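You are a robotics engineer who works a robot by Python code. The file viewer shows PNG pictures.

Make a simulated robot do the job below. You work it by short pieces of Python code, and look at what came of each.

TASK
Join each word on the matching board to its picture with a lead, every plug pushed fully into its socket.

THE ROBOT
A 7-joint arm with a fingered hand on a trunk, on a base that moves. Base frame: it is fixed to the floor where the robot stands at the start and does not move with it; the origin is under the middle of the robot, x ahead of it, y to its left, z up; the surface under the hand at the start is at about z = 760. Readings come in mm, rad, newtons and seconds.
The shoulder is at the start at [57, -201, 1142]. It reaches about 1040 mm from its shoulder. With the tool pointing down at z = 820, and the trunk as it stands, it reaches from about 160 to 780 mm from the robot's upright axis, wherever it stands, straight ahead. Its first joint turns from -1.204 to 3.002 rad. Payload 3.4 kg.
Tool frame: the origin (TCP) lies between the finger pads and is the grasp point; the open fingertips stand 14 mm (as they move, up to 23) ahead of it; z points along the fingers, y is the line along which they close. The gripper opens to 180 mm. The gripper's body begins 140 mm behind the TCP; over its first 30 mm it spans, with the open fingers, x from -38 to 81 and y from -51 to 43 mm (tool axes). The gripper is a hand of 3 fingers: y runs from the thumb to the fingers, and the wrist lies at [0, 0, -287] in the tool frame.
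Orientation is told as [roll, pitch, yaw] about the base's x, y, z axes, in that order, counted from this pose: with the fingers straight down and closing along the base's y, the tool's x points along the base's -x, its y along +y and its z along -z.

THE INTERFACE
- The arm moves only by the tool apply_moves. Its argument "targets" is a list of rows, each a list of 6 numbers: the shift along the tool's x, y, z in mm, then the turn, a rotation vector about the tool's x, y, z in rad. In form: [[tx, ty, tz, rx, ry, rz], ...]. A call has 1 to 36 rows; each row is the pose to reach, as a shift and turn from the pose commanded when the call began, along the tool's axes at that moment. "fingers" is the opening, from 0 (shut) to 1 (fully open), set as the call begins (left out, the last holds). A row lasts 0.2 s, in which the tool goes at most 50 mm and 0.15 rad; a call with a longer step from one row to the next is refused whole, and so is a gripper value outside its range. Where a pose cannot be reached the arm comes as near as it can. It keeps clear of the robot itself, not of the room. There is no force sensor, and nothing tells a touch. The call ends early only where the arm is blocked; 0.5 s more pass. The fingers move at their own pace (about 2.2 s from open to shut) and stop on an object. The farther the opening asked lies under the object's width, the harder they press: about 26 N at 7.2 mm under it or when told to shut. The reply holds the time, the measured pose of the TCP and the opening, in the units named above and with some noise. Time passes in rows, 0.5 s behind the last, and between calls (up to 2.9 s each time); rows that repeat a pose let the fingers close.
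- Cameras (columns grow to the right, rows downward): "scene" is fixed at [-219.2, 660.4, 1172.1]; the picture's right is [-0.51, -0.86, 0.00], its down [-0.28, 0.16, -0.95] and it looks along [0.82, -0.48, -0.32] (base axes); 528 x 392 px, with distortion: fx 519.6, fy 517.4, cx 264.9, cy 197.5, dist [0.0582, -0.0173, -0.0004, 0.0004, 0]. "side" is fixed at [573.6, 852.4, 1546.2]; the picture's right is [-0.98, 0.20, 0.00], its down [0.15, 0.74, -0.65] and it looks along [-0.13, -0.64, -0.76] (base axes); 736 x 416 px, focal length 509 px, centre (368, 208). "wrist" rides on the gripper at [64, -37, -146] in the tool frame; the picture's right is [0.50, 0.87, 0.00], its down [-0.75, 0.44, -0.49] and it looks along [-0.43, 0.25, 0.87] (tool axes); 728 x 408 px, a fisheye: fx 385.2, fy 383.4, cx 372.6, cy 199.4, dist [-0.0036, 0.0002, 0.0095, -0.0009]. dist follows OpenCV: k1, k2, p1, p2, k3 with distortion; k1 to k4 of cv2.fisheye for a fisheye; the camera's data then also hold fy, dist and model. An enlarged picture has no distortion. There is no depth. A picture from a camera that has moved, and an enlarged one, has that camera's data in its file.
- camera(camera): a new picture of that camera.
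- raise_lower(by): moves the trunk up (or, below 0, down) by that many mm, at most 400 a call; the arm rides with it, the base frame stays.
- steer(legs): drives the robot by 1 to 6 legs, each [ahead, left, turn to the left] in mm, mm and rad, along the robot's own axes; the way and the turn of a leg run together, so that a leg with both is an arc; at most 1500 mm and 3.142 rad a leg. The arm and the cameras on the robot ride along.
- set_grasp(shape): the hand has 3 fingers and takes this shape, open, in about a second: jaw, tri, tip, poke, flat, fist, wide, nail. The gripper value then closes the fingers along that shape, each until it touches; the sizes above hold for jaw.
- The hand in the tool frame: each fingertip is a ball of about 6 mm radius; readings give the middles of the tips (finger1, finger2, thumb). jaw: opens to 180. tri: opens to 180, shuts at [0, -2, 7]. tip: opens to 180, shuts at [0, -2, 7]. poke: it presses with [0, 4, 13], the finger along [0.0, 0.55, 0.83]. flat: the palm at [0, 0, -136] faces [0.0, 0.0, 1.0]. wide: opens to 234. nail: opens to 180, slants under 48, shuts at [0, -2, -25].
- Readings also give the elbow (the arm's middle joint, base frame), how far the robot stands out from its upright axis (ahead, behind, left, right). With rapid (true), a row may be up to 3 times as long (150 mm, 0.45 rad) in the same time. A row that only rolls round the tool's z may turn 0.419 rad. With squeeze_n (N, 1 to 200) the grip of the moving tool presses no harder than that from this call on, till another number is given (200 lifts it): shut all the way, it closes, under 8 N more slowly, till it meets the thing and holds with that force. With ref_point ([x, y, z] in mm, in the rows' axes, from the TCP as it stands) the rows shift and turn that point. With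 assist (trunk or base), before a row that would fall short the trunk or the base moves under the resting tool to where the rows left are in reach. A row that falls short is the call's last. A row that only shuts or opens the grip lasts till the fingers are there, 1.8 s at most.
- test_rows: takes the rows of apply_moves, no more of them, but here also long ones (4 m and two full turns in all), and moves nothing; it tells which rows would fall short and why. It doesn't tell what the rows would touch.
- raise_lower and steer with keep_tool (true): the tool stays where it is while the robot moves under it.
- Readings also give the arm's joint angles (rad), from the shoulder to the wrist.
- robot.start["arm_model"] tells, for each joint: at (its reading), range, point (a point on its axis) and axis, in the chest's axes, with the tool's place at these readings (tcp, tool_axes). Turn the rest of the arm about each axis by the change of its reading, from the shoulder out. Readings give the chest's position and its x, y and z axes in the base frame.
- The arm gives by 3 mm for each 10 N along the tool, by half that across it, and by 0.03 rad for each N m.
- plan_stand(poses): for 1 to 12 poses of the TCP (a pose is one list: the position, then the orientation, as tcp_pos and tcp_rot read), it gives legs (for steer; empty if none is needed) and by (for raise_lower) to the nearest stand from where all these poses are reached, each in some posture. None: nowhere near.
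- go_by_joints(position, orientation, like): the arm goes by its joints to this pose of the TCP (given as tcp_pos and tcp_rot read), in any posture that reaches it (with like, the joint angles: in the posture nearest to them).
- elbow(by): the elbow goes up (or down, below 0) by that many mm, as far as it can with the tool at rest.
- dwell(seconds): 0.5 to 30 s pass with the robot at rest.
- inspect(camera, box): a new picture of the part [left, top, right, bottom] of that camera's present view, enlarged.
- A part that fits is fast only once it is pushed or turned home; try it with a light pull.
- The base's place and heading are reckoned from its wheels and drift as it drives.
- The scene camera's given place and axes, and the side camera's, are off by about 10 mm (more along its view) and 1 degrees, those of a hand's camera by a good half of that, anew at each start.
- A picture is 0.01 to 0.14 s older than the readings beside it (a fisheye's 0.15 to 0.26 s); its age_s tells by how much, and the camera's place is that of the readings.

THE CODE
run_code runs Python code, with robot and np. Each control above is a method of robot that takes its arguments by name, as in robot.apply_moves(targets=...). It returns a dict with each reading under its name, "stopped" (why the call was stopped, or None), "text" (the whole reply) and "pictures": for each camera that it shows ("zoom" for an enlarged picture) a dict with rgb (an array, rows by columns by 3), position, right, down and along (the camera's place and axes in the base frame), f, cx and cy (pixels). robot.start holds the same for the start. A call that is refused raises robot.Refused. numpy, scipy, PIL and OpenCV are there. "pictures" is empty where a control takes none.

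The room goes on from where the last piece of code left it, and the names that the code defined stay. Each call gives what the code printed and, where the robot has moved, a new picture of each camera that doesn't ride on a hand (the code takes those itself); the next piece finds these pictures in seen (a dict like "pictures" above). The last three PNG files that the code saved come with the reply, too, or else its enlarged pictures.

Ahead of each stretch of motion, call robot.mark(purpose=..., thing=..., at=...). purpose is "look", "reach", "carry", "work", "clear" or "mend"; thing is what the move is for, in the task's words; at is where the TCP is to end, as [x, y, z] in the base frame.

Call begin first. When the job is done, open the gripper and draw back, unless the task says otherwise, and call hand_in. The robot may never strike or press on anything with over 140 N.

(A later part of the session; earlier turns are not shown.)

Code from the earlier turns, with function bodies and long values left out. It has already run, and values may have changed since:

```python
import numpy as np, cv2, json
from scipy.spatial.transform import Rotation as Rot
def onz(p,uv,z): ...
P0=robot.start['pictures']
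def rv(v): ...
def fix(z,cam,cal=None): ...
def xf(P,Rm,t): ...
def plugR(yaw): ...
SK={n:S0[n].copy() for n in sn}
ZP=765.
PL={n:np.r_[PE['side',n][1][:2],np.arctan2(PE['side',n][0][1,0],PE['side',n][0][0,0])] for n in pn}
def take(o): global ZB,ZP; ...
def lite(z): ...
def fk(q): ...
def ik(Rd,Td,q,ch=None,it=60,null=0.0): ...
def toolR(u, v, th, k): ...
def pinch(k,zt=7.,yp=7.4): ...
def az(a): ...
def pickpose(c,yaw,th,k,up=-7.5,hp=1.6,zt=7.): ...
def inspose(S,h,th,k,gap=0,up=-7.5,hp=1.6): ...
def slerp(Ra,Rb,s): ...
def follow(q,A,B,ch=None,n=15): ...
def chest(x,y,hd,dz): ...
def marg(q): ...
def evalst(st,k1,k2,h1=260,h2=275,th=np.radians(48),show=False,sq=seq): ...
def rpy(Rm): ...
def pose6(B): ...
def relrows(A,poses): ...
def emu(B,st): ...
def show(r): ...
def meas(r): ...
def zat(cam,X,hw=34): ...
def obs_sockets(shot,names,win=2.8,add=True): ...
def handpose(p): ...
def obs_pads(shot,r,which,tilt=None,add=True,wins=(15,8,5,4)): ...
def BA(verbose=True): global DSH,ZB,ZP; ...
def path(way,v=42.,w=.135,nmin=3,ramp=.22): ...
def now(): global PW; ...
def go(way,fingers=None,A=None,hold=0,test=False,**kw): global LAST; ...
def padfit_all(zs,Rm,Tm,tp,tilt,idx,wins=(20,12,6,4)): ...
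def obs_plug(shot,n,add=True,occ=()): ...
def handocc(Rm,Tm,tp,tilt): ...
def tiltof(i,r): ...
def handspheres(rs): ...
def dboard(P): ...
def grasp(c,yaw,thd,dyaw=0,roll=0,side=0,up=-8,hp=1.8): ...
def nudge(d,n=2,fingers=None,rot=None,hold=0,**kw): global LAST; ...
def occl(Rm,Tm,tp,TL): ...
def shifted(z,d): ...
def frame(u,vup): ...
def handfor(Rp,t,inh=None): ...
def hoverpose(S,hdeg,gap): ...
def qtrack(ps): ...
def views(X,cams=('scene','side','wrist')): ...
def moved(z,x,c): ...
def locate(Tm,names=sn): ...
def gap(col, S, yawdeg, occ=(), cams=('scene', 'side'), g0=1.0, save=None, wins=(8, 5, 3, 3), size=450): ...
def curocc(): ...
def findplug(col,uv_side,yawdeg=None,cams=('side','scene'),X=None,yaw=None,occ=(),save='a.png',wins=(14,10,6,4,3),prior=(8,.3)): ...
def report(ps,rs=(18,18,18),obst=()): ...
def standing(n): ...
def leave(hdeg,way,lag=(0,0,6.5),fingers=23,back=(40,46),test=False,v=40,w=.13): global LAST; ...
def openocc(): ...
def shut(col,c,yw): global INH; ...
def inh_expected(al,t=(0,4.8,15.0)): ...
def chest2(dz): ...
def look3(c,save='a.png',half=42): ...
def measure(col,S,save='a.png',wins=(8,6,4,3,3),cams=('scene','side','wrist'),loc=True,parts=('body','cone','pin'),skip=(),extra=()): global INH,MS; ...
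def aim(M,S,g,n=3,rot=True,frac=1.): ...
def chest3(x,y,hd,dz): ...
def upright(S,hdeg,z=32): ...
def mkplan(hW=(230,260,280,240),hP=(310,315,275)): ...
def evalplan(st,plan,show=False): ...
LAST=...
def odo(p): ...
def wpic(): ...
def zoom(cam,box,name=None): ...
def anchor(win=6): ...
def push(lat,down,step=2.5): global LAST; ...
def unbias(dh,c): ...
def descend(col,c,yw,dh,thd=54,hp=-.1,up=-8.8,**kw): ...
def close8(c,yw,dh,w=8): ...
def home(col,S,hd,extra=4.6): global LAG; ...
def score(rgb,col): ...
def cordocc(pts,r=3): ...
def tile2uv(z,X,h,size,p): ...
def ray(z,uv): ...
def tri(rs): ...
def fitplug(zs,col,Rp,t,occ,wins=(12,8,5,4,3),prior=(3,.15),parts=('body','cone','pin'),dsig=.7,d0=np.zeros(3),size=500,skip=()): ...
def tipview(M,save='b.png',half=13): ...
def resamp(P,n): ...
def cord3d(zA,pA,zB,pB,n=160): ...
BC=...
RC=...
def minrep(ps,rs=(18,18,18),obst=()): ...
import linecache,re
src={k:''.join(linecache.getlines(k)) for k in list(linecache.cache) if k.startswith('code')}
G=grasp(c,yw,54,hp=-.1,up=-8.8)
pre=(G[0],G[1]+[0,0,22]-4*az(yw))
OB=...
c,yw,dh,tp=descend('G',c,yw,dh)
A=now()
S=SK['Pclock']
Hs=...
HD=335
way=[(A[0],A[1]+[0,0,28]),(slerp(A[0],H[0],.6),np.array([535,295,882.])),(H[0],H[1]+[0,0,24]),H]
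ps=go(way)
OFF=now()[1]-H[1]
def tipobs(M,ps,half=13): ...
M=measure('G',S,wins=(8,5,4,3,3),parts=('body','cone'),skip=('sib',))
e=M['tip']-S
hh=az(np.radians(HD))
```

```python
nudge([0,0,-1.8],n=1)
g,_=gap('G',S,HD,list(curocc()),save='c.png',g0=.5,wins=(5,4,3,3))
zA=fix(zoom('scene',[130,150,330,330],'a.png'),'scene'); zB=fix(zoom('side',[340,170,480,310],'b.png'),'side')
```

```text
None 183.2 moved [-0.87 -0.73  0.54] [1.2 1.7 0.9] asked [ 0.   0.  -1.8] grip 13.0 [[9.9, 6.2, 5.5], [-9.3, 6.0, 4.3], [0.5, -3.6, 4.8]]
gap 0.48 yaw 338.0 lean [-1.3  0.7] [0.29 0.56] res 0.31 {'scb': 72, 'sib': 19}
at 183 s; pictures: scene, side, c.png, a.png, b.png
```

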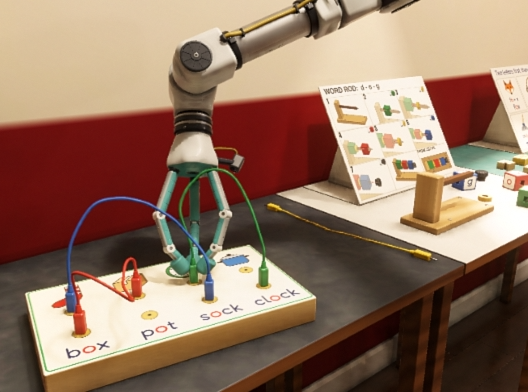

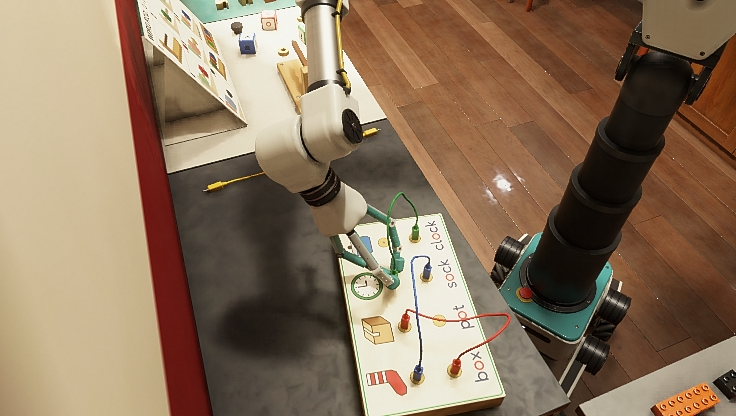

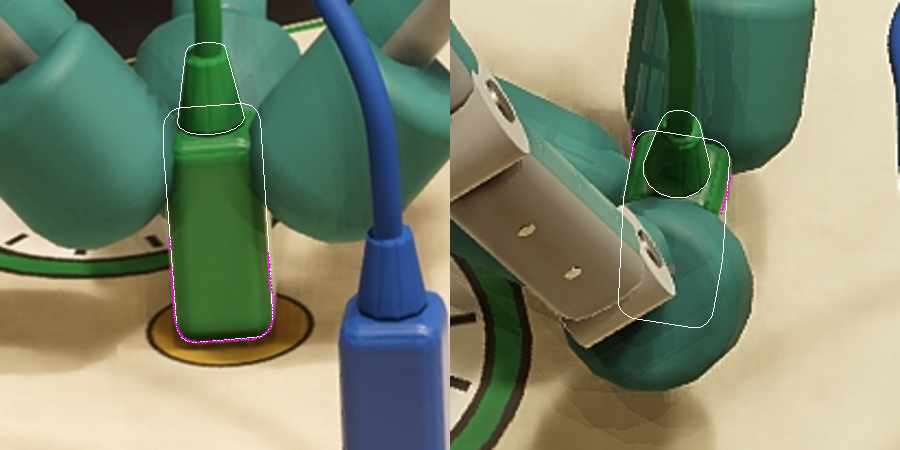

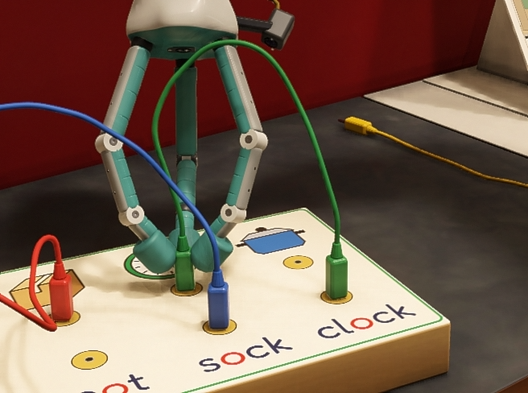

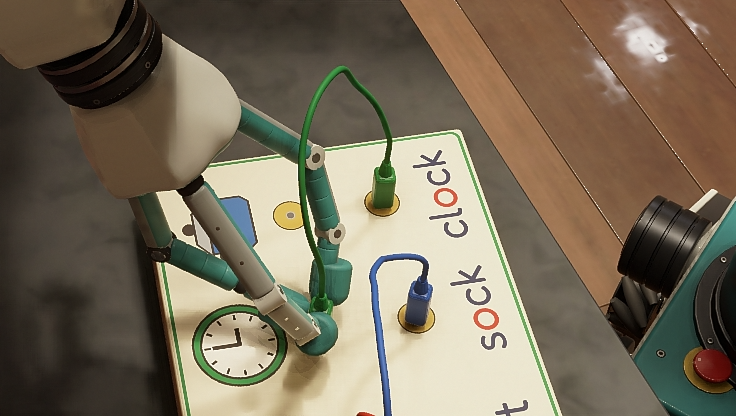

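```python
GC=cord3d(zA,[(182,236),(178,205),(163,170),(155,130),(162,92),(185,60),(215,44),(245,42),(275,60),(300,100),(322,160),(336,205),(337,242)],zB,[(321,293),(319,270),(308,235),(302,185),(305,135),(316,98),(333,74),(343,68),(356,83),(375,103),(388,128),(388,160)])
print(GC[::4].round(0))
OB=[('blue',cordocc(BC,2)),('red',cordocc(RC,2)),('green',cordocc(GC,2)),('plugs',np.vstack([standing(n) for n in ('Wbox','Pbox','Wsock','Psock','Wclock')]))]
c,yw,dh=findplug('Y',None,X=np.r_[PL['Yn'][:2],ZP],yaw=PL['Yn'][2],cams=('scene','side'),wins=(8,6,4,3))
G=grasp(c,yw,54,hp=-.1,up=-8.8); pre=(G[0],G[1]+[0,0,22]-4*az(yw))
A=now(); print(np.degrees(Rot.from_matrix(G[0]@A[0].T).as_rotvec()).round(0), G[1].round(0))
way=[(slerp(A[0],pre[0],.12),np.array([520,305,900.])),(slerp(A[0],pre[0],.5),np.array([500,160,895.])),(slerp(A[0],pre[0],.92),np.array([425,0,848.])),pre]
ps=leave(HD,way,lag=(0,0,5.5),back=(36,52),test=True)
minrep(ps,obst=OB); qtrack(ps)
Hs=xf(handspheres((17.5,)*3),*G); print(Hs[-4:].round(0), Hs[:,1].min())
```

```text
Traceback (most recent call last):
  File "code134", line 1, in <module>
    GC=cord3d(zA,[(182,236),(178,205),(163,170),(155,130),(162,92),(185,60),(215,44),(245,42),(275,60),(300,100),(322,160),(336,205),(337,242)],zB,[(321,293),(319,270),(308,235),(302,185),(305,135),(316,98),(333,74),(343,68),(356,83),(375,103),(388,128),(388,160)])
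AttributeError: module 'numpy' has no attribute 'array1'. Did you mean: 'array'?
at 183 s; pictures: none, as the robot has not moved
```

```python
exec(re.sub(r'\b(ray|tri)\(',r'\g<1>1(',src['code108'].split("zA=fix")[0]))
GC=cord3d(zA,[(182,236),(178,205),(163,170),(155,130),(162,92),(185,60),(215,44),(245,42),(275,60),(300,100),(322,160),(336,205),(337,242)],zB,[(321,293),(319,270),(308,235),(302,185),(305,135),(316,98),(333,74),(343,68),(356,83),(375,103),(388,128),(388,160)])
print(GC[::4].round(0))
OB=[('blue',cordocc(BC,2)),('red',cordocc(RC,2)),('green',cordocc(GC,2)),('plugs',np.vstack([standing(n) for n in ('Wbox','Pbox','Wsock','Psock','Wclock')]))]
c,yw,dh=findplug('Y',None,X=np.r_[PL['Yn'][:2],ZP],yaw=PL['Yn'][2],cams=('scene','side'),wins=(8,6,4,3))
G=grasp(c,yw,54,hp=-.1,up=-8.8); pre=(G[0],G[1]+[0,0,22]-4*az(yw))
A=now(); print(np.degrees(Rot.from_matrix(G[0]@A[0].T).as_rotvec()).round(0), G[1].round(0))
way=[(slerp(A[0],pre[0],.12),np.array([520,305,900.])),(slerp(A[0],pre[0],.5),np.array([500,160,895.])),(slerp(A[0],pre[0],.92),np.array([425,0,848.])),pre]
ps=leave(HD,way,lag=(0,0,5.5),back=(36,52),test=True)
minrep(ps,obst=OB); qtrack(ps)
Hs=xf(handspheres((17.5,)*3),*G); print(Hs[-4:].round(0), Hs[:,1].min())
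```

```text
len 317.0 cost 0.47
[[437. 394. 844.]
 [439. 397. 865.]
 [443. 402. 885.]
 [447. 405. 906.]
 [451. 403. 927.]
 [451. 394. 946.]
 [447. 379. 962.]
 [437. 362. 971.]
 [423. 346. 971.]
 [415. 332. 958.]
 [407. 323. 940.]
 [398. 318. 921.]
 [388. 315. 902.]
 [380. 312. 883.]
 [376. 309. 862.]]
plug [387.9 -33.7 766.7] yaw -164.5 hand shift [0. 0. 0.] res 0.53 {'scb': 99, 'scp': 35, 'scc': 25, 'sib': 94, 'sip': 31, 'sic': 9}
[-104.    9. -109.] [398. -31. 777.]
NOT MOVED 27 every row is in reach
fingertips at the last pose, as now bent (base frame): [[398.0, -21.0, 791.0], [402.0, -40.0, 792.0], [396.0, -32.0, 800.0]]
board [4, 7, 14, 34, 60, 73, 79, 81, 82, 83, 82, 82, 87, 96, 107, 119, 134, 150, 156, 163, 168, 171, 178, 187, 196, 204, 205]
table [44, 47, 54, 74, 100, 113, 119, 120, 121, 122, 122, 120, 118, 116, 114, 112, 109, 106, 102, 97, 92, 85, 77, 68, 46, 27, 21]
blue [45, 47, 48, 51, 68, 103, 130, 145, 159, 173, 184, 194, 204, 214, 225, 234, 243, 252, 261, 270, 281, 293, 306, 322, 327, 328, 328]
red [44, 45, 49, 65, 95, 134, 163, 179, 194, 209, 225, 242, 260, 277, 290, 300, 308, 317, 326, 336, 348, 361, 376, 393, 395, 397, 398]
green [15, 13, 10, 12, 31, 60, 77, 83, 88, 94, 101, 108, 117, 125, 132, 141, 150, 160, 170, 181, 194, 209, 224, 230, 236, 240, 242]
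plugs [38, 39, 44, 61, 91, 115, 126, 129, 131, 135, 139, 145, 152, 158, 164, 172, 180, 187, 196, 204, 210, 218, 228, 240, 251, 253, 253]
q end [ 1.    1.24 -1.83  1.35  2.03 -1.59  0.42] min margin 0.33 elbow [ 419.  -83. 1250.] wrist [625.  32. 967.]
[[522.   4. 871.  48.]
 [565.  16. 903.  42.]
 [621.  31. 945.  55.]
 [482.  63. 902.  24.]] -60.980659553077885
at 183 s; pictures: scene, side, a.png
```

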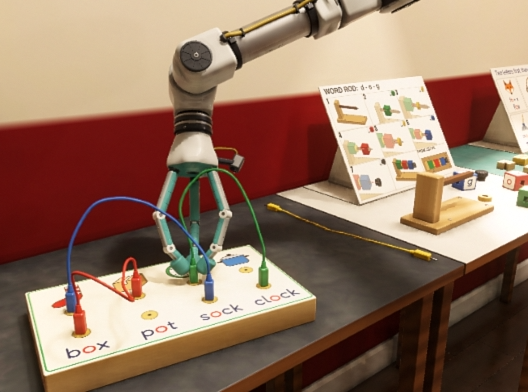

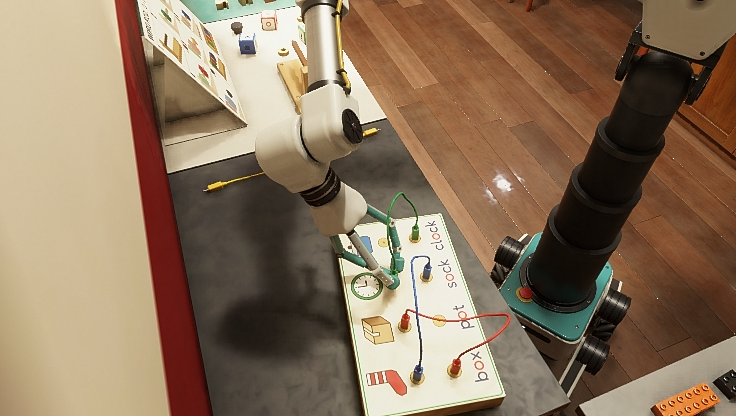

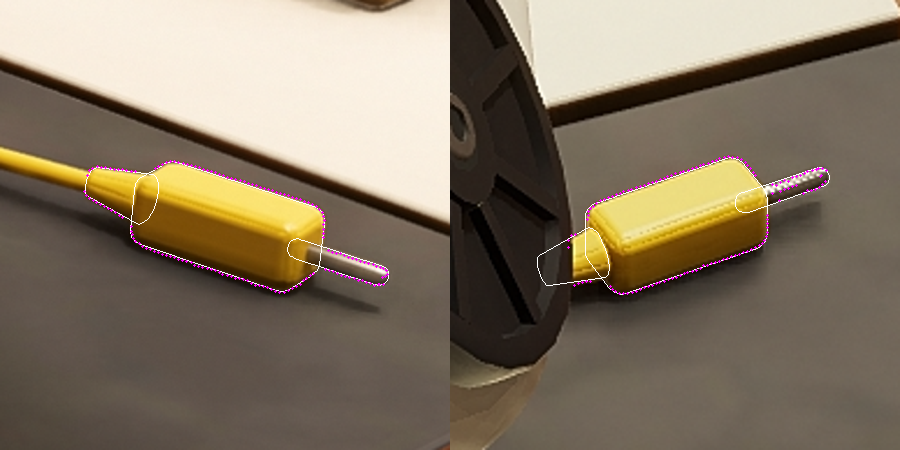

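```python
INH=inh_expected(31,(0,2.2,15))
ch=(np.array(LAST['chest axes']).T,np.array(LAST['chest position'])); q0=np.array(LAST['joint angles'])
def clear(p,rs=(11,11,8)):
    Hs=xf(handspheres(rs),*p)
    return {nm:int((np.linalg.norm(Hs[:,None,:3]-P[None,:,:3],axis=2)-Hs[:,3:]-P[None,:,3]).min()) for nm,P in OB}
for nm,hs in (('Ppot',range(360+30,230,-15)),('Wpot',range(300,150,-10))):
    q=q0.copy(); print(nm)
    for hd in hs:
        H=hoverpose(SK[nm],hd,9); H2=hoverpose(SK[nm],hd,-14); H3=hoverpose(SK[nm],hd,35)
        q,e,er,pt=ik(*H,q,ch,it=40,null=.1)
        a,b,d=clear(H),clear(H2,(18,18,18)),clear(H3)
        print(hd%360,{k:(d[k],a[k],b[k]) for k in a if min(a[k],b[k],d[k])<60},'err',round(e,1),'marg',marg(q).min().round(2),marg(q).argmin(),q.round(1))
```

```text
Ppot
30 {'blue': (65, 53, 45), 'green': (-4, 7, 18), 'plugs': (51, 44, 35)} err 0.0 marg 0.45 5 [ 1.2  0.9 -1.7  1.6  1.8 -1.6 -2.2]
15 {'blue': (67, 58, 52), 'green': (3, 19, 30), 'plugs': (54, 47, 39)} err 0.0 marg 0.53 5 [ 1.2  0.9 -1.6  1.6  1.8 -1.5 -2.1]
0 {'green': (11, 29, 34), 'plugs': (56, 49, 43)} err 0.0 marg 0.62 5 [ 1.1  1.  -1.5  1.6  1.9 -1.4 -1.9]
345 {'green': (23, 38, 41), 'plugs': (54, 47, 40)} err 0.0 marg 0.74 5 [ 1.1  1.1 -1.5  1.7  1.9 -1.3 -1.7]
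330 {'green': (37, 42, 43), 'plugs': (52, 45, 36)} err 0.0 marg 0.69 3 [ 1.   1.2 -1.4  1.8  1.8 -1.1 -1.5]
315 {'green': (31, 34, 34), 'plugs': (50, 41, 31)} err 0.0 marg 0.58 3 [ 0.9  1.3 -1.4  1.9  1.8 -0.9 -1.2]
300 {'green': (22, 25, 24), 'plugs': (47, 35, 24)} err 0.0 marg 0.46 3 [ 0.8  1.4 -1.4  2.1  1.6 -0.7 -0.9]
285 {'green': (13, 17, 15), 'plugs': (45, 30, 16)} err 0.0 marg 0.35 3 [ 0.7  1.4 -1.4  2.2  1.3 -0.6 -0.4]
270 {'green': (5, 9, 7), 'plugs': (44, 27, 11)} err 0.0 marg 0.27 3 [ 0.6  1.5 -1.4  2.2  0.8 -0.5  0.2]
255 {'green': (-1, 0, -2), 'plugs': (44, 27, 13)} err 0.0 marg 0.24 3 [ 0.5  1.5 -1.4  2.3  0.4 -0.6  0.8]
240 {'green': (-6, -7, -5), 'plugs': (45, 31, 20)} err 0.0 marg 0.2 3 [ 0.4  1.4 -1.3  2.3  0.2 -0.8  1.2]
Wpot
300 {'blue': (-7, -5, -1), 'red': (19, 4, -7), 'green': (4, -11, -21), 'plugs': (46, 32, 21)} err 0.0 marg 0.52 3 [ 1.1  1.  -1.6  2.   1.3 -0.7 -0.4]
290 {'blue': (-6, -6, -2), 'red': (20, 6, -4), 'green': (8, -6, -11), 'plugs': (44, 28, 16)} err 0.0 marg 0.45 3 [ 1.   1.  -1.6  2.1  1.1 -0.7 -0.1]
280 {'blue': (-4, -7, -6), 'red': (21, 9, 0), 'green': (14, 1, 0), 'plugs': (39, 19, 7)} err 0.0 marg 0.4 3 [ 0.9  1.  -1.5  2.1  0.9 -0.8  0.2]
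270 {'blue': (-4, -8, -6), 'red': (23, 12, 5), 'green': (23, 12, 10), 'plugs': (37, 14, -5)} err 0.0 marg 0.36 3 [ 0.8  1.  -1.4  2.2  0.7 -0.8  0.5]
260 {'blue': (-1, -6, -6), 'red': (24, 17, 9), 'green': (34, 25, 23), 'plugs': (38, 17, 3)} err 0.0 marg 0.33 3 [ 0.7  1.  -1.4  2.2  0.5 -0.9  0.7]
250 {'blue': (0, -9, -5), 'red': (26, 15, 9), 'green': (44, 37, 32), 'plugs': (42, 25, 16)} err 0.0 marg 0.31 3 [ 0.6  0.9 -1.3  2.2  0.4 -1.1  0.9]
240 {'blue': (4, -3, -2), 'red': (25, 13, 3), 'green': (44, 37, 32), 'plugs': (47, 34, 23)} err 0.0 marg 0.31 3 [ 0.6  0.9 -1.3  2.2  0.3 -1.2  1.1]
230 {'blue': (8, 3, -1), 'red': (24, 11, 0), 'green': (47, 41, 35), 'plugs': (48, 38, 29)} err 0.0 marg 0.32 3 [ 0.5  0.8 -1.3  2.2  0.2 -1.4  1.2]
220 {'blue': (12, 9, 0), 'red': (22, 9, -3), 'green': (52, 47, 40), 'plugs': (50, 41, 32)} err 0.0 marg 0.34 3 [ 0.5  0.7 -1.3  2.2  0.1 -1.5  1.4]
210 {'blue': (17, 15, 6), 'red': (21, 7, -5), 'green': (57, 54, 48), 'plugs': (51, 44, 35)} err 0.0 marg 0.38 5 [ 0.5  0.6 -1.3  2.1  0.1 -1.6  1.5]
200 {'blue': (22, 20, 13), 'red': (20, 6, -6), 'green': (60, 59, 55), 'plugs': (53, 46, 38)} err 0.0 marg 0.25 5 [ 0.5  0.5 -1.2  2.1  0.1 -1.8  1.6]
190 {'blue': (27, 24, 19), 'red': (19, 4, -5), 'plugs': (54, 48, 38)} err 0.0 marg 0.15 5 [ 0.5  0.4 -1.2  2.   0.1 -1.9  1.7]
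180 {'blue': (30, 29, 26), 'red': (18, 3, -3), 'plugs': (56, 49, 38)} err 0.0 marg 0.05 5 [ 0.4  0.3 -1.1  1.9  0.  -2.   1.8]
170 {'blue': (35, 34, 32), 'red': (18, 2, -2), 'plugs': (55, 48, 38)} err 5.0 marg 0.0 5 [ 0.4  0.2 -1.   1.8 -0.1 -2.   1.8]
160 {'blue': (39, 39, 39), 'red': (17, 1, -1), 'plugs': (53, 46, 38)} err 7.8 marg 0.0 5 [ 0.3  0.  -0.8  1.7 -0.3 -2.   1.7]
at 183 s; pictures: none, as the robot has not moved
```

```python
c,yw,dh=findplug('Y',None,X=np.r_[PL['Yf'][:2],ZP],yaw=PL['Yf'][2],cams=('scene','side'),wins=(8,6,4,3))
G=grasp(c,yw,54,hp=-.1,up=-8.8); pre=(G[0],G[1]+[0,0,22]-4*az(yw))
A=now(); print(np.degrees(Rot.from_matrix(G[0]@A[0].T).as_rotvec()).round(0), G[1].round(0))
way=[(slerp(A[0],pre[0],.15),np.array([550,315,895.])),(slerp(A[0],pre[0],.6),np.array([665,175,878.])),(pre[0],pre[1]+[-4,3,24]),pre]
ps=leave(HD,way,lag=(0,0,5.5),back=(36,52),test=True)
minrep(ps,obst=OB); qtrack(ps)
Hs=xf(handspheres((17.5,)*3),*G); print(Hs[-4:].round(0), Hs[:,1].min(), Hs[:,0].max())
allH=np.vstack([xf(handspheres((18,)*3),*p) for p in ps]); print((allH[:,0]+allH[:,3]).max(),(allH[:,1]-allH[:,3]).min())
q=np.array(LAST['joint angles'])
for p in ps:
    q,e,er,pt=ik(*p,q,ch,it=8,null=.1); print(pt[3].round(0),pt[5].round(0),q.round(2))
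print(onz(fix(P0['side'],'side'),[(168,175),(190,300),(207,415),(245,126),(165,145),(335,108),(305,118),(322,68)],760).round(0))
```

```text
plug [742.6  69.3 766.7] yaw 16.9 hand shift [0. 0. 0.] res 0.45 {'scb': 45, 'scp': 22, 'scc': 9, 'sib': 102, 'sip': 41, 'sic': 27}
[ -6. -85.  33.] [733.  66. 777.]
NOT MOVED 20 every row is in reach
fingertips at the last pose, as now bent (base frame): [[731.0, 54.0, 791.0], [726.0, 72.0, 792.0], [733.0, 65.0, 800.0]]
board [4, 7, 14, 35, 59, 70, 84, 88, 99, 115, 133, 144, 151, 159, 162, 167, 176, 191, 194, 194]
table [44, 47, 54, 75, 99, 110, 116, 117, 117, 114, 109, 104, 99, 95, 89, 82, 72, 51, 29, 21]
blue [45, 47, 48, 50, 68, 101, 135, 165, 197, 221, 243, 261, 277, 293, 310, 331, 354, 376, 376, 375]
red [44, 45, 49, 65, 95, 131, 166, 195, 226, 256, 282, 300, 316, 331, 348, 367, 389, 415, 422, 423]
green [15, 13, 10, 11, 31, 60, 90, 116, 138, 160, 181, 200, 216, 230, 242, 254, 265, 281, 283, 283]
plugs [38, 39, 43, 60, 91, 122, 149, 175, 204, 227, 244, 251, 257, 263, 272, 283, 297, 306, 303, 301]
q end [ 0.68  1.42 -1.8   1.43 -0.8  -0.57 -0.38] min margin 0.57 elbow [ 379. -151. 1267.] wrist [507.  -2. 967.]
[[609.  29. 871.  48.]
 [567.  16. 903.  42.]
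 [511.  -1. 945.  55.]
 [651. -30. 902.  24.]] -29.71156563621352 748.0794444480981
751.0340650846796 -57.433206772616316
[ 453.   21. 1241.] [ 574.  326. 1074.] [ 1.15  0.97 -1.61  1.63  1.85 -1.09 -1.49]
[ 453.   19. 1241.] [ 576.  325. 1076.] [ 1.15  0.97 -1.6   1.64  1.85 -1.1  -1.49]
[ 453.   17. 1243.] [ 579.  324. 1084.] [ 1.15  0.98 -1.59  1.64  1.86 -1.11 -1.49]
[ 454.   11. 1252.] [ 590.  320. 1104.] [ 1.18  1.   -1.56  1.64  1.88 -1.16 -1.49]
[ 455.    2. 1263.] [ 611.  308. 1130.] [ 1.21  1.03 -1.54  1.63  1.9  -1.22 -1.53]
[ 453.  -13. 1272.] [ 624.  290. 1149.] [ 1.23  1.08 -1.54  1.64  1.84 -1.24 -1.57]
[ 449.  -31. 1281.] [ 627.  270. 1164.] [ 1.25  1.13 -1.55  1.67  1.75 -1.24 -1.6 ]
[ 442.  -51. 1287.] [ 622.  250. 1173.] [ 1.25  1.19 -1.56  1.73  1.64 -1.21 -1.63]
[ 434.  -72. 1291.] [ 616.  227. 1176.] [ 1.24  1.25 -1.58  1.78  1.51 -1.16 -1.65]
[ 423.  -93. 1295.] [ 607.  202. 1174.] [ 1.22  1.31 -1.6   1.83  1.38 -1.1  -1.67]
[ 412. -114. 1298.] [ 595.  178. 1167.] [ 1.19  1.37 -1.62  1.88  1.23 -1.03 -1.67]
[ 400. -131. 1302.] [ 580.  155. 1157.] [ 1.14  1.42 -1.65  1.91  1.05 -0.94 -1.65]
[ 390. -147. 1305.] [ 563.  134. 1142.] [ 1.08  1.47 -1.68  1.94  0.85 -0.85 -1.58]
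[ 380. -159. 1307.] [ 545.  112. 1124.] [ 1.02  1.51 -1.71  1.94  0.61 -0.76 -1.48]
[ 372. -168. 1310.] [ 529.   87. 1102.] [ 0.94  1.53 -1.74  1.91  0.32 -0.67 -1.32]
[ 367. -173. 1310.] [ 515.   61. 1075.] [ 0.87  1.55 -1.77  1.83 -0.02 -0.59 -1.08]
[ 367. -173. 1304.] [ 504.   32. 1042.] [ 0.8   1.53 -1.8   1.71 -0.39 -0.56 -0.79]
[ 372. -164. 1288.] [501.   3. 999.] [ 0.73  1.49 -1.81  1.55 -0.72 -0.58 -0.5 ]
[ 377. -155. 1273.] [506.  -2. 975.] [ 0.7   1.44 -1.81  1.46 -0.79 -0.57 -0.41]
[ 379. -151. 1267.] [507.  -2. 967.] [ 0.68  1.42 -1.8   1.43 -0.8  -0.57 -0.38]
[[ 845.    6.  760.]
 [ 791.  333.  760.]
 [ 761.  542.  760.]
 [ 673. -126.  760.]
 [ 856.  -95.  760.]
 [ 453. -150.  760.]
 [ 530. -126.  760.]
 [ 460. -325.  760.]]
at 183 s; pictures: scene, side, a.png
```

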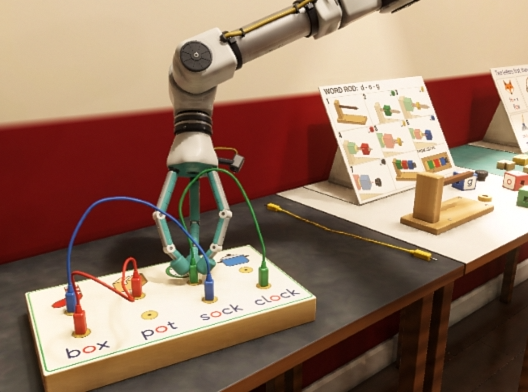

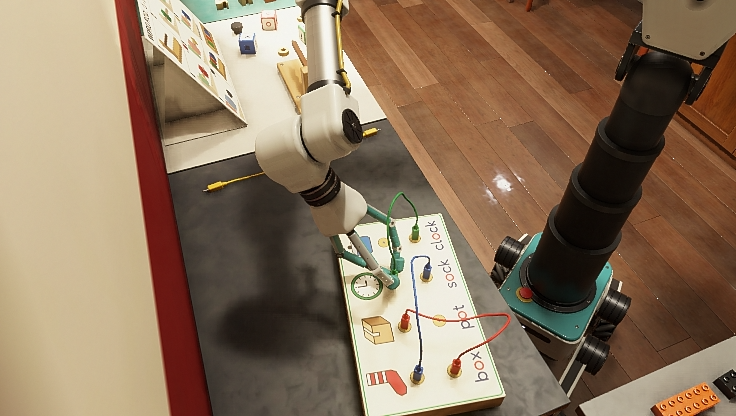

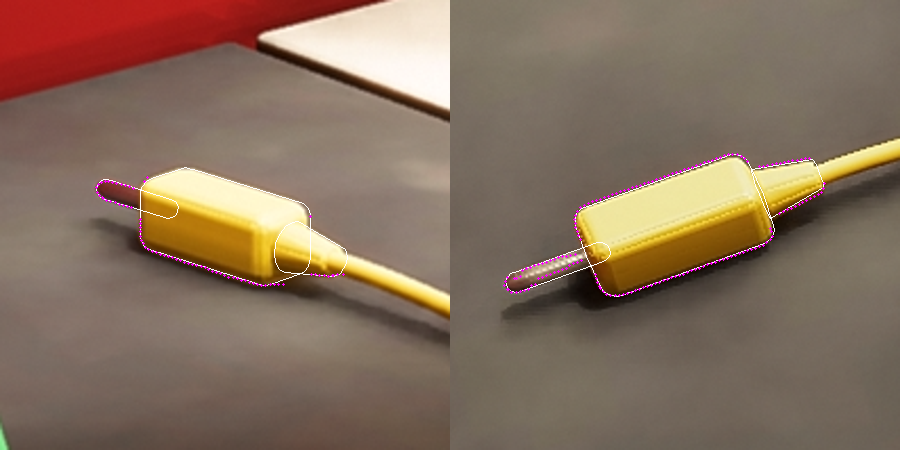

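```python
robot.mark(purpose='reach',thing='far plug of the yellow lead',at=[float(v) for v in G[1]])
ps=leave(HD,way,lag=(0,0,5.5),back=(36,52))
gap('G',SK['Pclock'],HD,save='b.png',g0=.5,wins=(5,4,3,3))
c,yw,dh=findplug('Y',None,X=c,yaw=yw,cams=('side','scene','wrist'),occ=openocc(),wins=(12,8,6,4,3))
```

```text
{'stopped': None, 'time': 187.9, 'tcp_pos': [728.6, 61.6, 799.1], 'tcp_rot': [-0.94, -0.001, 1.861], 'grip_width': 23.0, 'fingertips': [[15.8, 9.0, 7.3], [-15.6, 8.6, 8.7], [-0.5, -18.0, 6.8]], 'joint angles': [0.838, 1.431, -1.984, 1.459, -0.801, -0.597, -0.356], 'elbow': [381.1, -145.3, 1277.6], 'robot x, y, heading': [-67.4, 233.5, 0.74], 'chest position': [-58.7, 225.9, 1342.3]}
rows 20 off aim [ 0.33 -2.93 -0.65] [-0.2  0.5 -5. ]
gap 0.51 yaw 338.0 lean [-0.3 -1.1] [0.18 0.31] res 0.33 {'scb': 147, 'scc': 33, 'sib': 135, 'sic': 14}
plug [742.5  69.4 766.7] yaw 16.1 hand shift [-2.78 -0.18  1.76] res 0.39 {'sib': 73, 'sip': 42, 'scb': 22, 'scp': 21, 'wrb': 71, 'wrp': 12, 'wrc': 24}
at 188 s; pictures: scene, side, b.png, a.png
```

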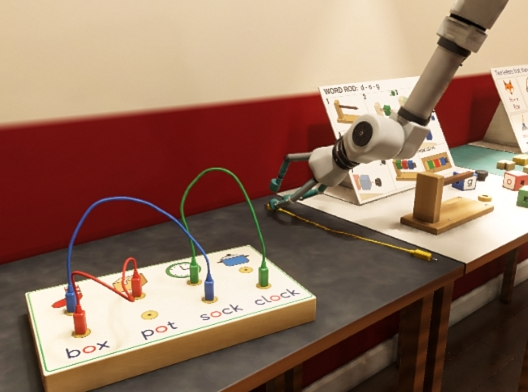

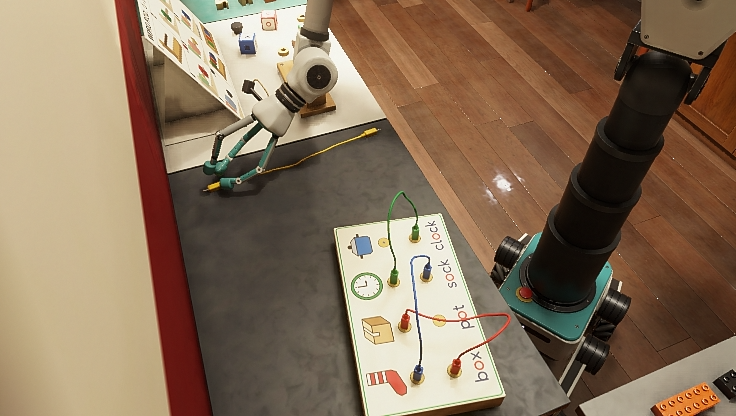

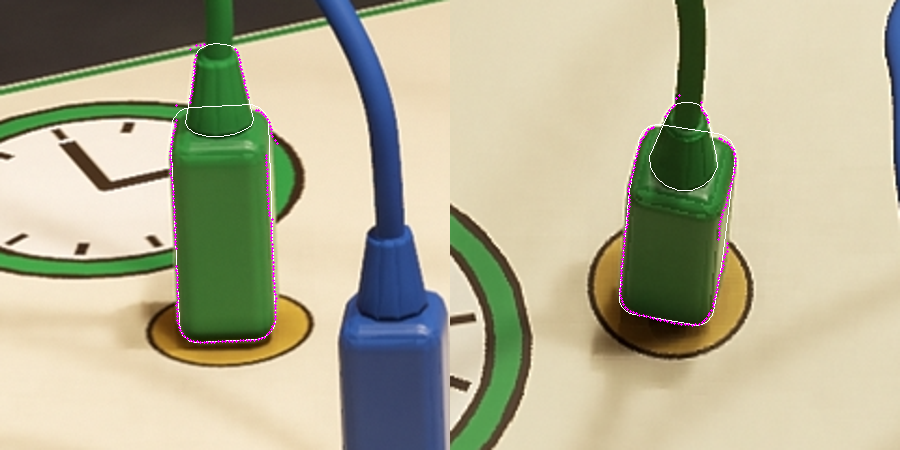

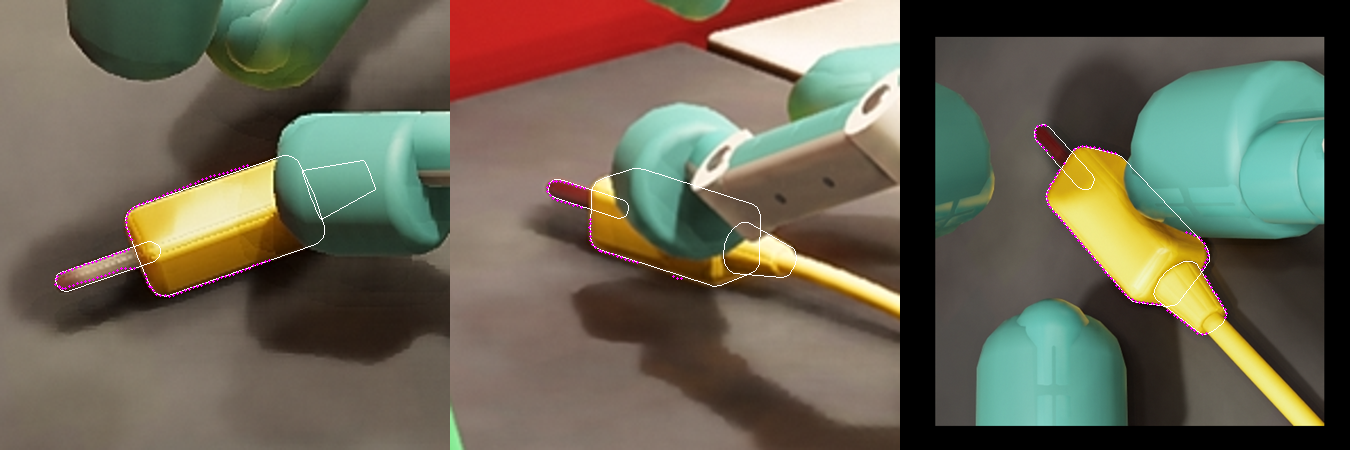

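```python
c,yw,dh,tp=descend('Y',c,yw,dh,up=-8.4)
```

```text
{'stopped': None, 'time': 189.3, 'tcp_pos': [733.6, 66.9, 778.7], 'tcp_rot': [-0.945, 0.003, 1.857], 'grip_width': 22.9, 'fingertips': [[16.0, 8.6, 7.1], [-15.5, 9.1, 6.6], [-0.5, -18.0, 6.8]], 'joint angles': [0.81, 1.368, -1.983, 1.389, -0.798, -0.614, -0.325], 'elbow': [385.1, -129.7, 1261.3], 'robot x, y, heading': [-67.4, 233.5, 0.74], 'chest position': [-58.6, 226.2, 1342.3]}
rows 6 off aim [-0.37  2.43  0.54] [-2.9 -5.2  3.7]
plug [742.4  69.4 766.7] yaw 16.3 hand shift [-2.03 -1.82  2.36] res 0.33 {'sib': 37, 'sip': 42, 'sic': 24, 'scb': 36, 'scp': 21, 'wrb': 87, 'wrp': 14, 'wrc': 24}
tips in plug frame
 [[ -8.8 -15.    0.2]
 [ -9.5  16.5  -0. ]
 [  6.5   1.6  21.9]]
at 189 s; pictures: scene, side, a.png
```

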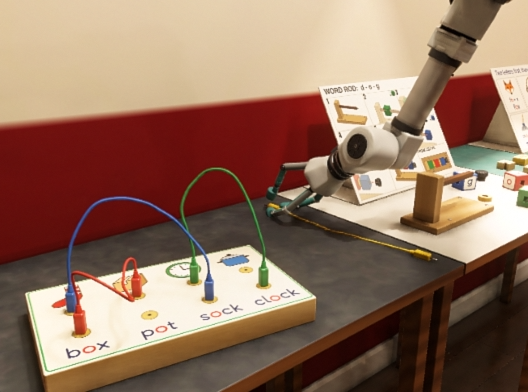

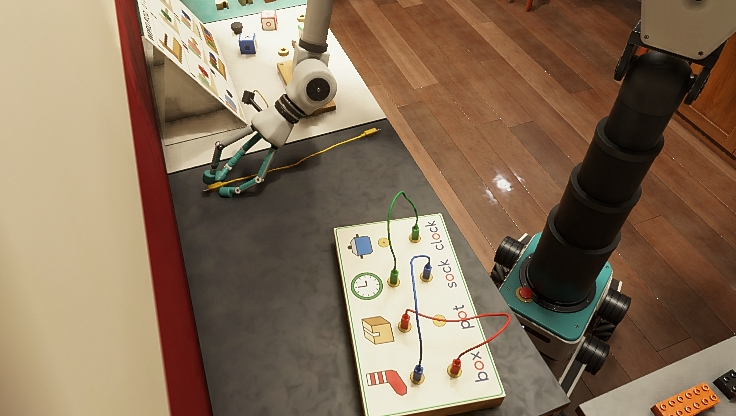

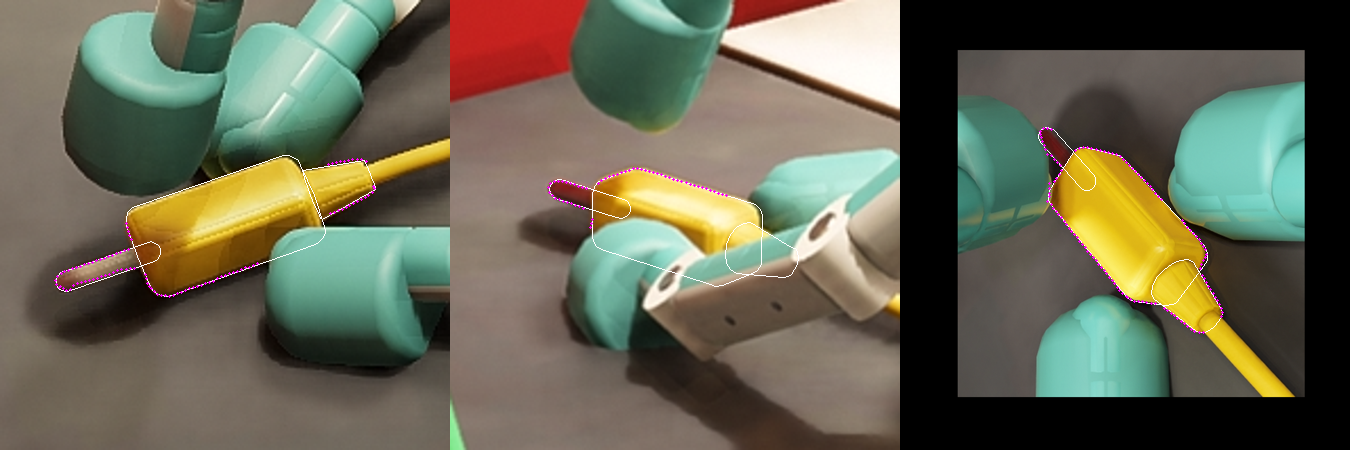

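```python
B=nudge(plugR(yw)@np.array([.3,-.7,-1.3]),n=1,fingers=8.2)
A=now(); INH=inh_expected(34,(0,1,14.3))
M=measure('Y',None,loc=False,wins=(10,8,6,4,3))
print('plug centre',(M['t']-c).round(2),'axis',M['Rp'][:,0].round(3)); print(INH[1]); print(((np.array(LAST['fingertips'])-INH[1])@INH[0]).round(1))
S=SK['Ppot']; INH0=INH; INH=inh_expected(31.5,INH0[1]+[0,1.2,.8])
HD=335; H=hoverpose(S,HD,9)
way=[(A[0],A[1]+[0,0,28]),(slerp(A[0],H[0],.55),np.array([590,200,878.])),(H[0],H[1]+[2,-2,24]),H]
ps=go(way,test=True); minrep(ps,rs=(11,11,8),obst=OB); qtrack(ps)
print([int(np.linalg.norm(p[1]-np.r_[PL['Yn'][:2],767])) for p in ps])
```

```text
None 190.2 moved [ 0.87 -0.28 -1.53] [-0.9 -0.7 -1. ] asked [ 0.48 -0.59 -1.3 ] grip 12.2 [[9.5, 5.0, 6.0], [-8.8, 3.8, 6.0], [0.7, -5.2, 3.8]]
fit res 0.37 hand shift [-1.04 -0.88 -0.79] {'scb': 6, 'scp': 25, 'sib': 41, 'sic': 20, 'sip': 50, 'wrb': 24, 'wrc': 23, 'wrp': 2}
in-hand change [ 0.9  -0.42 -2.68] [-1.1  2.8 -5. ] alpha 32.9
plug centre [ 0.53 -0.3   0.76] axis [ 0.957  0.287 -0.049]
[ 0.902  0.584 11.624]
[[-7.2 -8.4 -1.5]
 [-6.4  9.7  1.3]
 [-3.4 -0.7  9.1]]
NOT MOVED 17 every row is in reach
fingertips at the last pose, as now bent (base frame): [[430.0, 296.0, 848.0], [439.0, 314.0, 848.0], [442.0, 302.0, 845.0]]
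board [197, 198, 184, 166, 154, 144, 128, 116, 106, 91, 77, 67, 61, 60, 57, 39, 31]
table [9, 32, 61, 76, 86, 93, 98, 101, 103, 103, 104, 103, 102, 100, 97, 79, 71]
blue [366, 372, 365, 337, 307, 282, 260, 241, 226, 213, 197, 178, 150, 121, 89, 81, 80]
red [426, 424, 402, 373, 347, 324, 305, 288, 274, 261, 242, 220, 196, 171, 146, 135, 133]
green [277, 279, 267, 251, 234, 214, 191, 173, 159, 147, 131, 112, 90, 66, 41, 42, 44]
plugs [292, 300, 301, 283, 262, 243, 228, 217, 209, 195, 177, 156, 128, 94, 59, 47, 44]
q end [ 1.1   1.18 -1.54  1.78  1.88 -1.14 -1.54] min margin 0.45 elbow [ 437.  -56. 1259.] wrist [ 577.  241. 1093.]
[362, 364, 357, 348, 340, 335, 331, 329, 328, 327, 327, 329, 334, 342, 353, 353, 351]
at 190 s; pictures: scene, side, a.png
```

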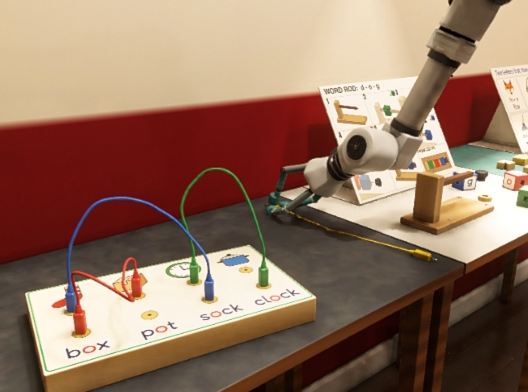

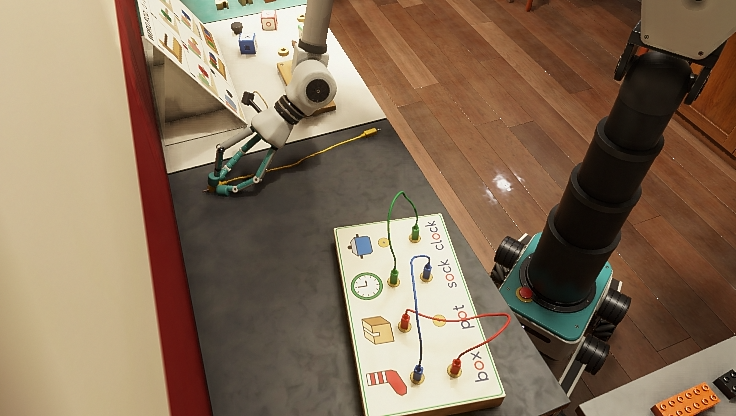

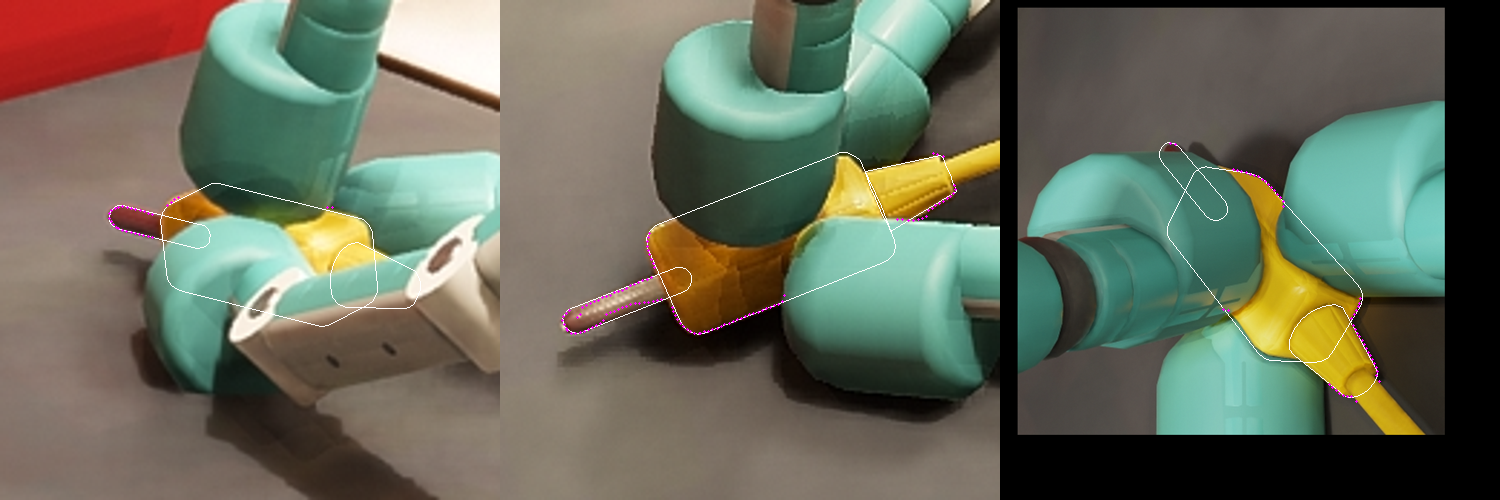

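```python
INH=inh_expected(31.5,(0.2,2.0,14.2)); H=hoverpose(S,HD,9)
way=[(A[0],A[1]+[0,0,28]),(slerp(A[0],H[0],.55),np.array([590,200,878.])),(H[0],H[1]+[2,-2,24]),H]
robot.mark(purpose='carry',thing='yellow lead plug to the socket of the pot picture',at=[float(v) for v in H[1]])
ps=go(way); OFF=now()[1]-H[1]
M=measure('Y',S,wins=(12,8,6,4,3,3)); tipview(M)
```

```text
{'stopped': None, 'time': 194.3, 'tcp_pos': [442.1, 303.8, 853.5], 'tcp_rot': [0.557, -0.003, 1.135], 'grip_width': 11.8, 'fingertips': [[9.4, 4.4, 5.0], [-8.8, 3.8, 6.0], [-0.4, -3.2, 3.6]], 'joint angles': [1.182, 1.199, -1.637, 1.806, 1.916, -1.107, -1.557], 'elbow': [434.5, -54.3, 1275.1], 'robot x, y, heading': [-67.3, 233.5, 0.74], 'chest position': [-57.8, 228.0, 1341.8]}
rows 17 off aim [-2.03  1.28  3.01] [5.7 4.7 3.3]
located on [('Wclock', [-0.2, 0.9]), ('Psock', [-0.9, -0.1]), ('Pbox', [-0.6, 0.2]), ('Pclock', [-0.4, 0.7]), ('Ppot', [-0.3, 1.1])] shift [ 0.5  -1.41  0.4 ] [ 0.6 -0.9 -2.7] res 0.4
fit res 0.28 hand shift [-0.16 -0.37 -0.15] {'scb': 54, 'scp': 34, 'sib': 3, 'wrb': 24, 'wrc': 21, 'wrp': 10}
in-hand change [ 0.33  0.28 -0.15] [-0.7 -1.6  1.6] alpha 30.8
tip - socket [-2.35 -0.1  12.59] axis [-0.012  0.02  -1.   ]
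at 194 s; pictures: scene, side, a.png, b.png
```

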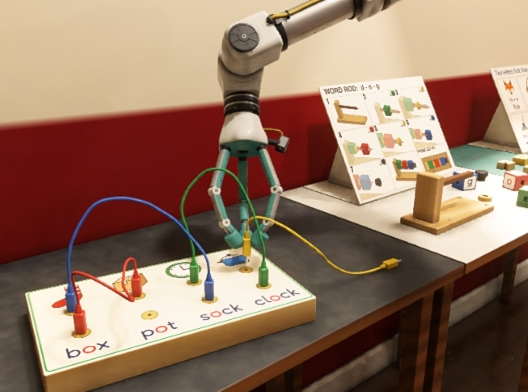

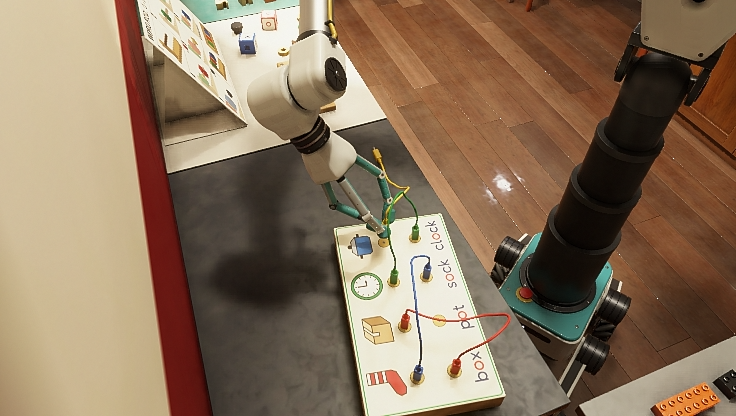

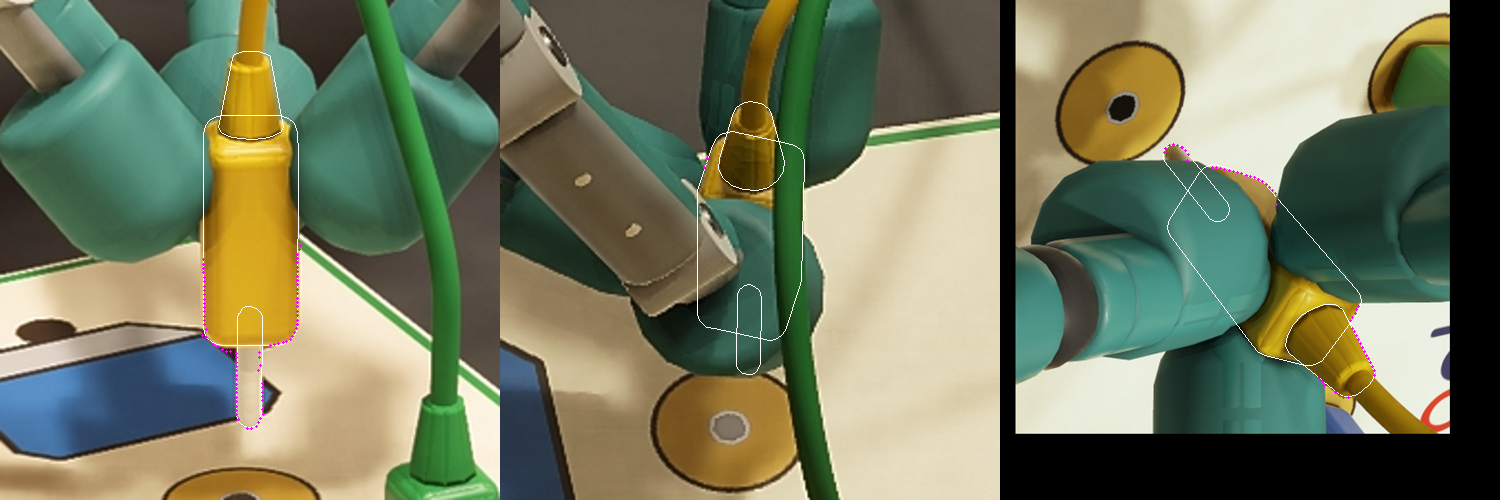

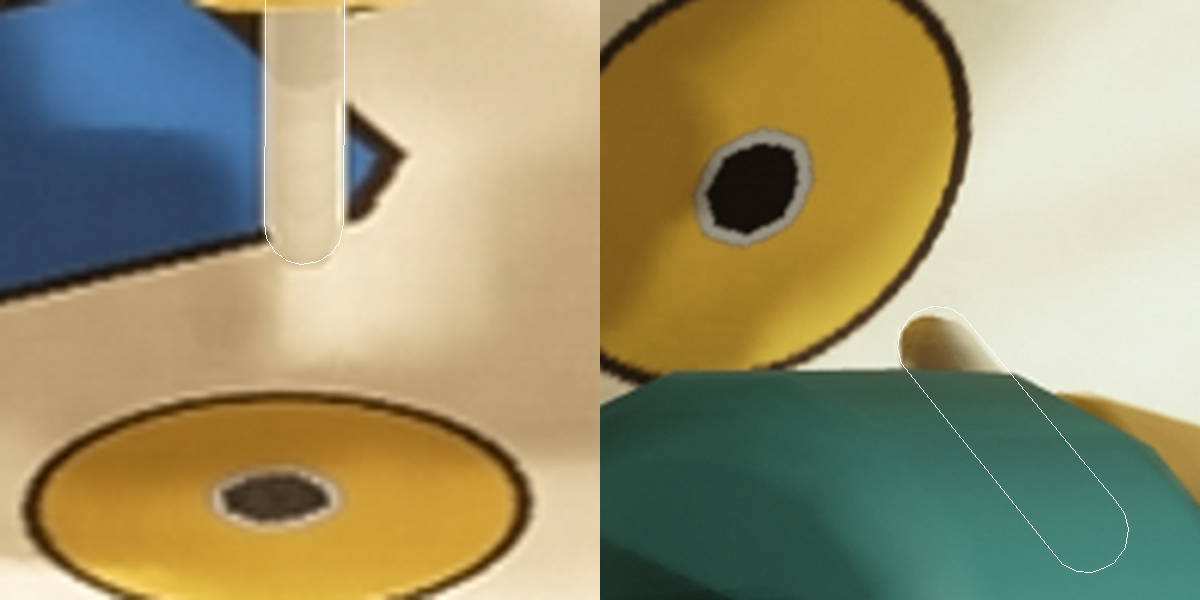

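```python
robot.mark(purpose='work',thing='yellow lead plug into the socket of the pot picture',at=[float(v) for v in M['Th']+[2,0,-26.5]])
aim(M,S+.5*OFF*np.array([1,1,.8])+.3*az(np.radians(HD)),2.3)
M=measure('Y',S,wins=(6,4,3,3),skip=('sib',)); tipview(M)
```

```text
None 195.5 moved [  1.81  -0.43 -10.57] [-21.8 -14.6   0.3] asked [ 1.15  1.39 -8.92] grip 11.5 [[9.4, 4.4, 5.0], [-9.0, 4.0, 5.2], [0.1, -5.0, 5.6]]
located on [('Ppot', [0.4, -0.7])] shift [-0.17  0.38  0.36] [ 0.1  0.1 -0. ] res 0.0
fit res 0.24 hand shift [-0.15 -0.25 -0.03] {'scb': 44, 'scp': 32, 'wrb': 24, 'wrc': 24, 'wrp': 3}
in-hand change [ 0.29 -0.91 -1.23] [ 3.   2.6 -1.7] alpha 33.8
tip - socket [ 1.62 -1.6   2.56] axis [ 0.041 -0.045 -0.998]
at 196 s; pictures: scene, side, a.png, b.png
```

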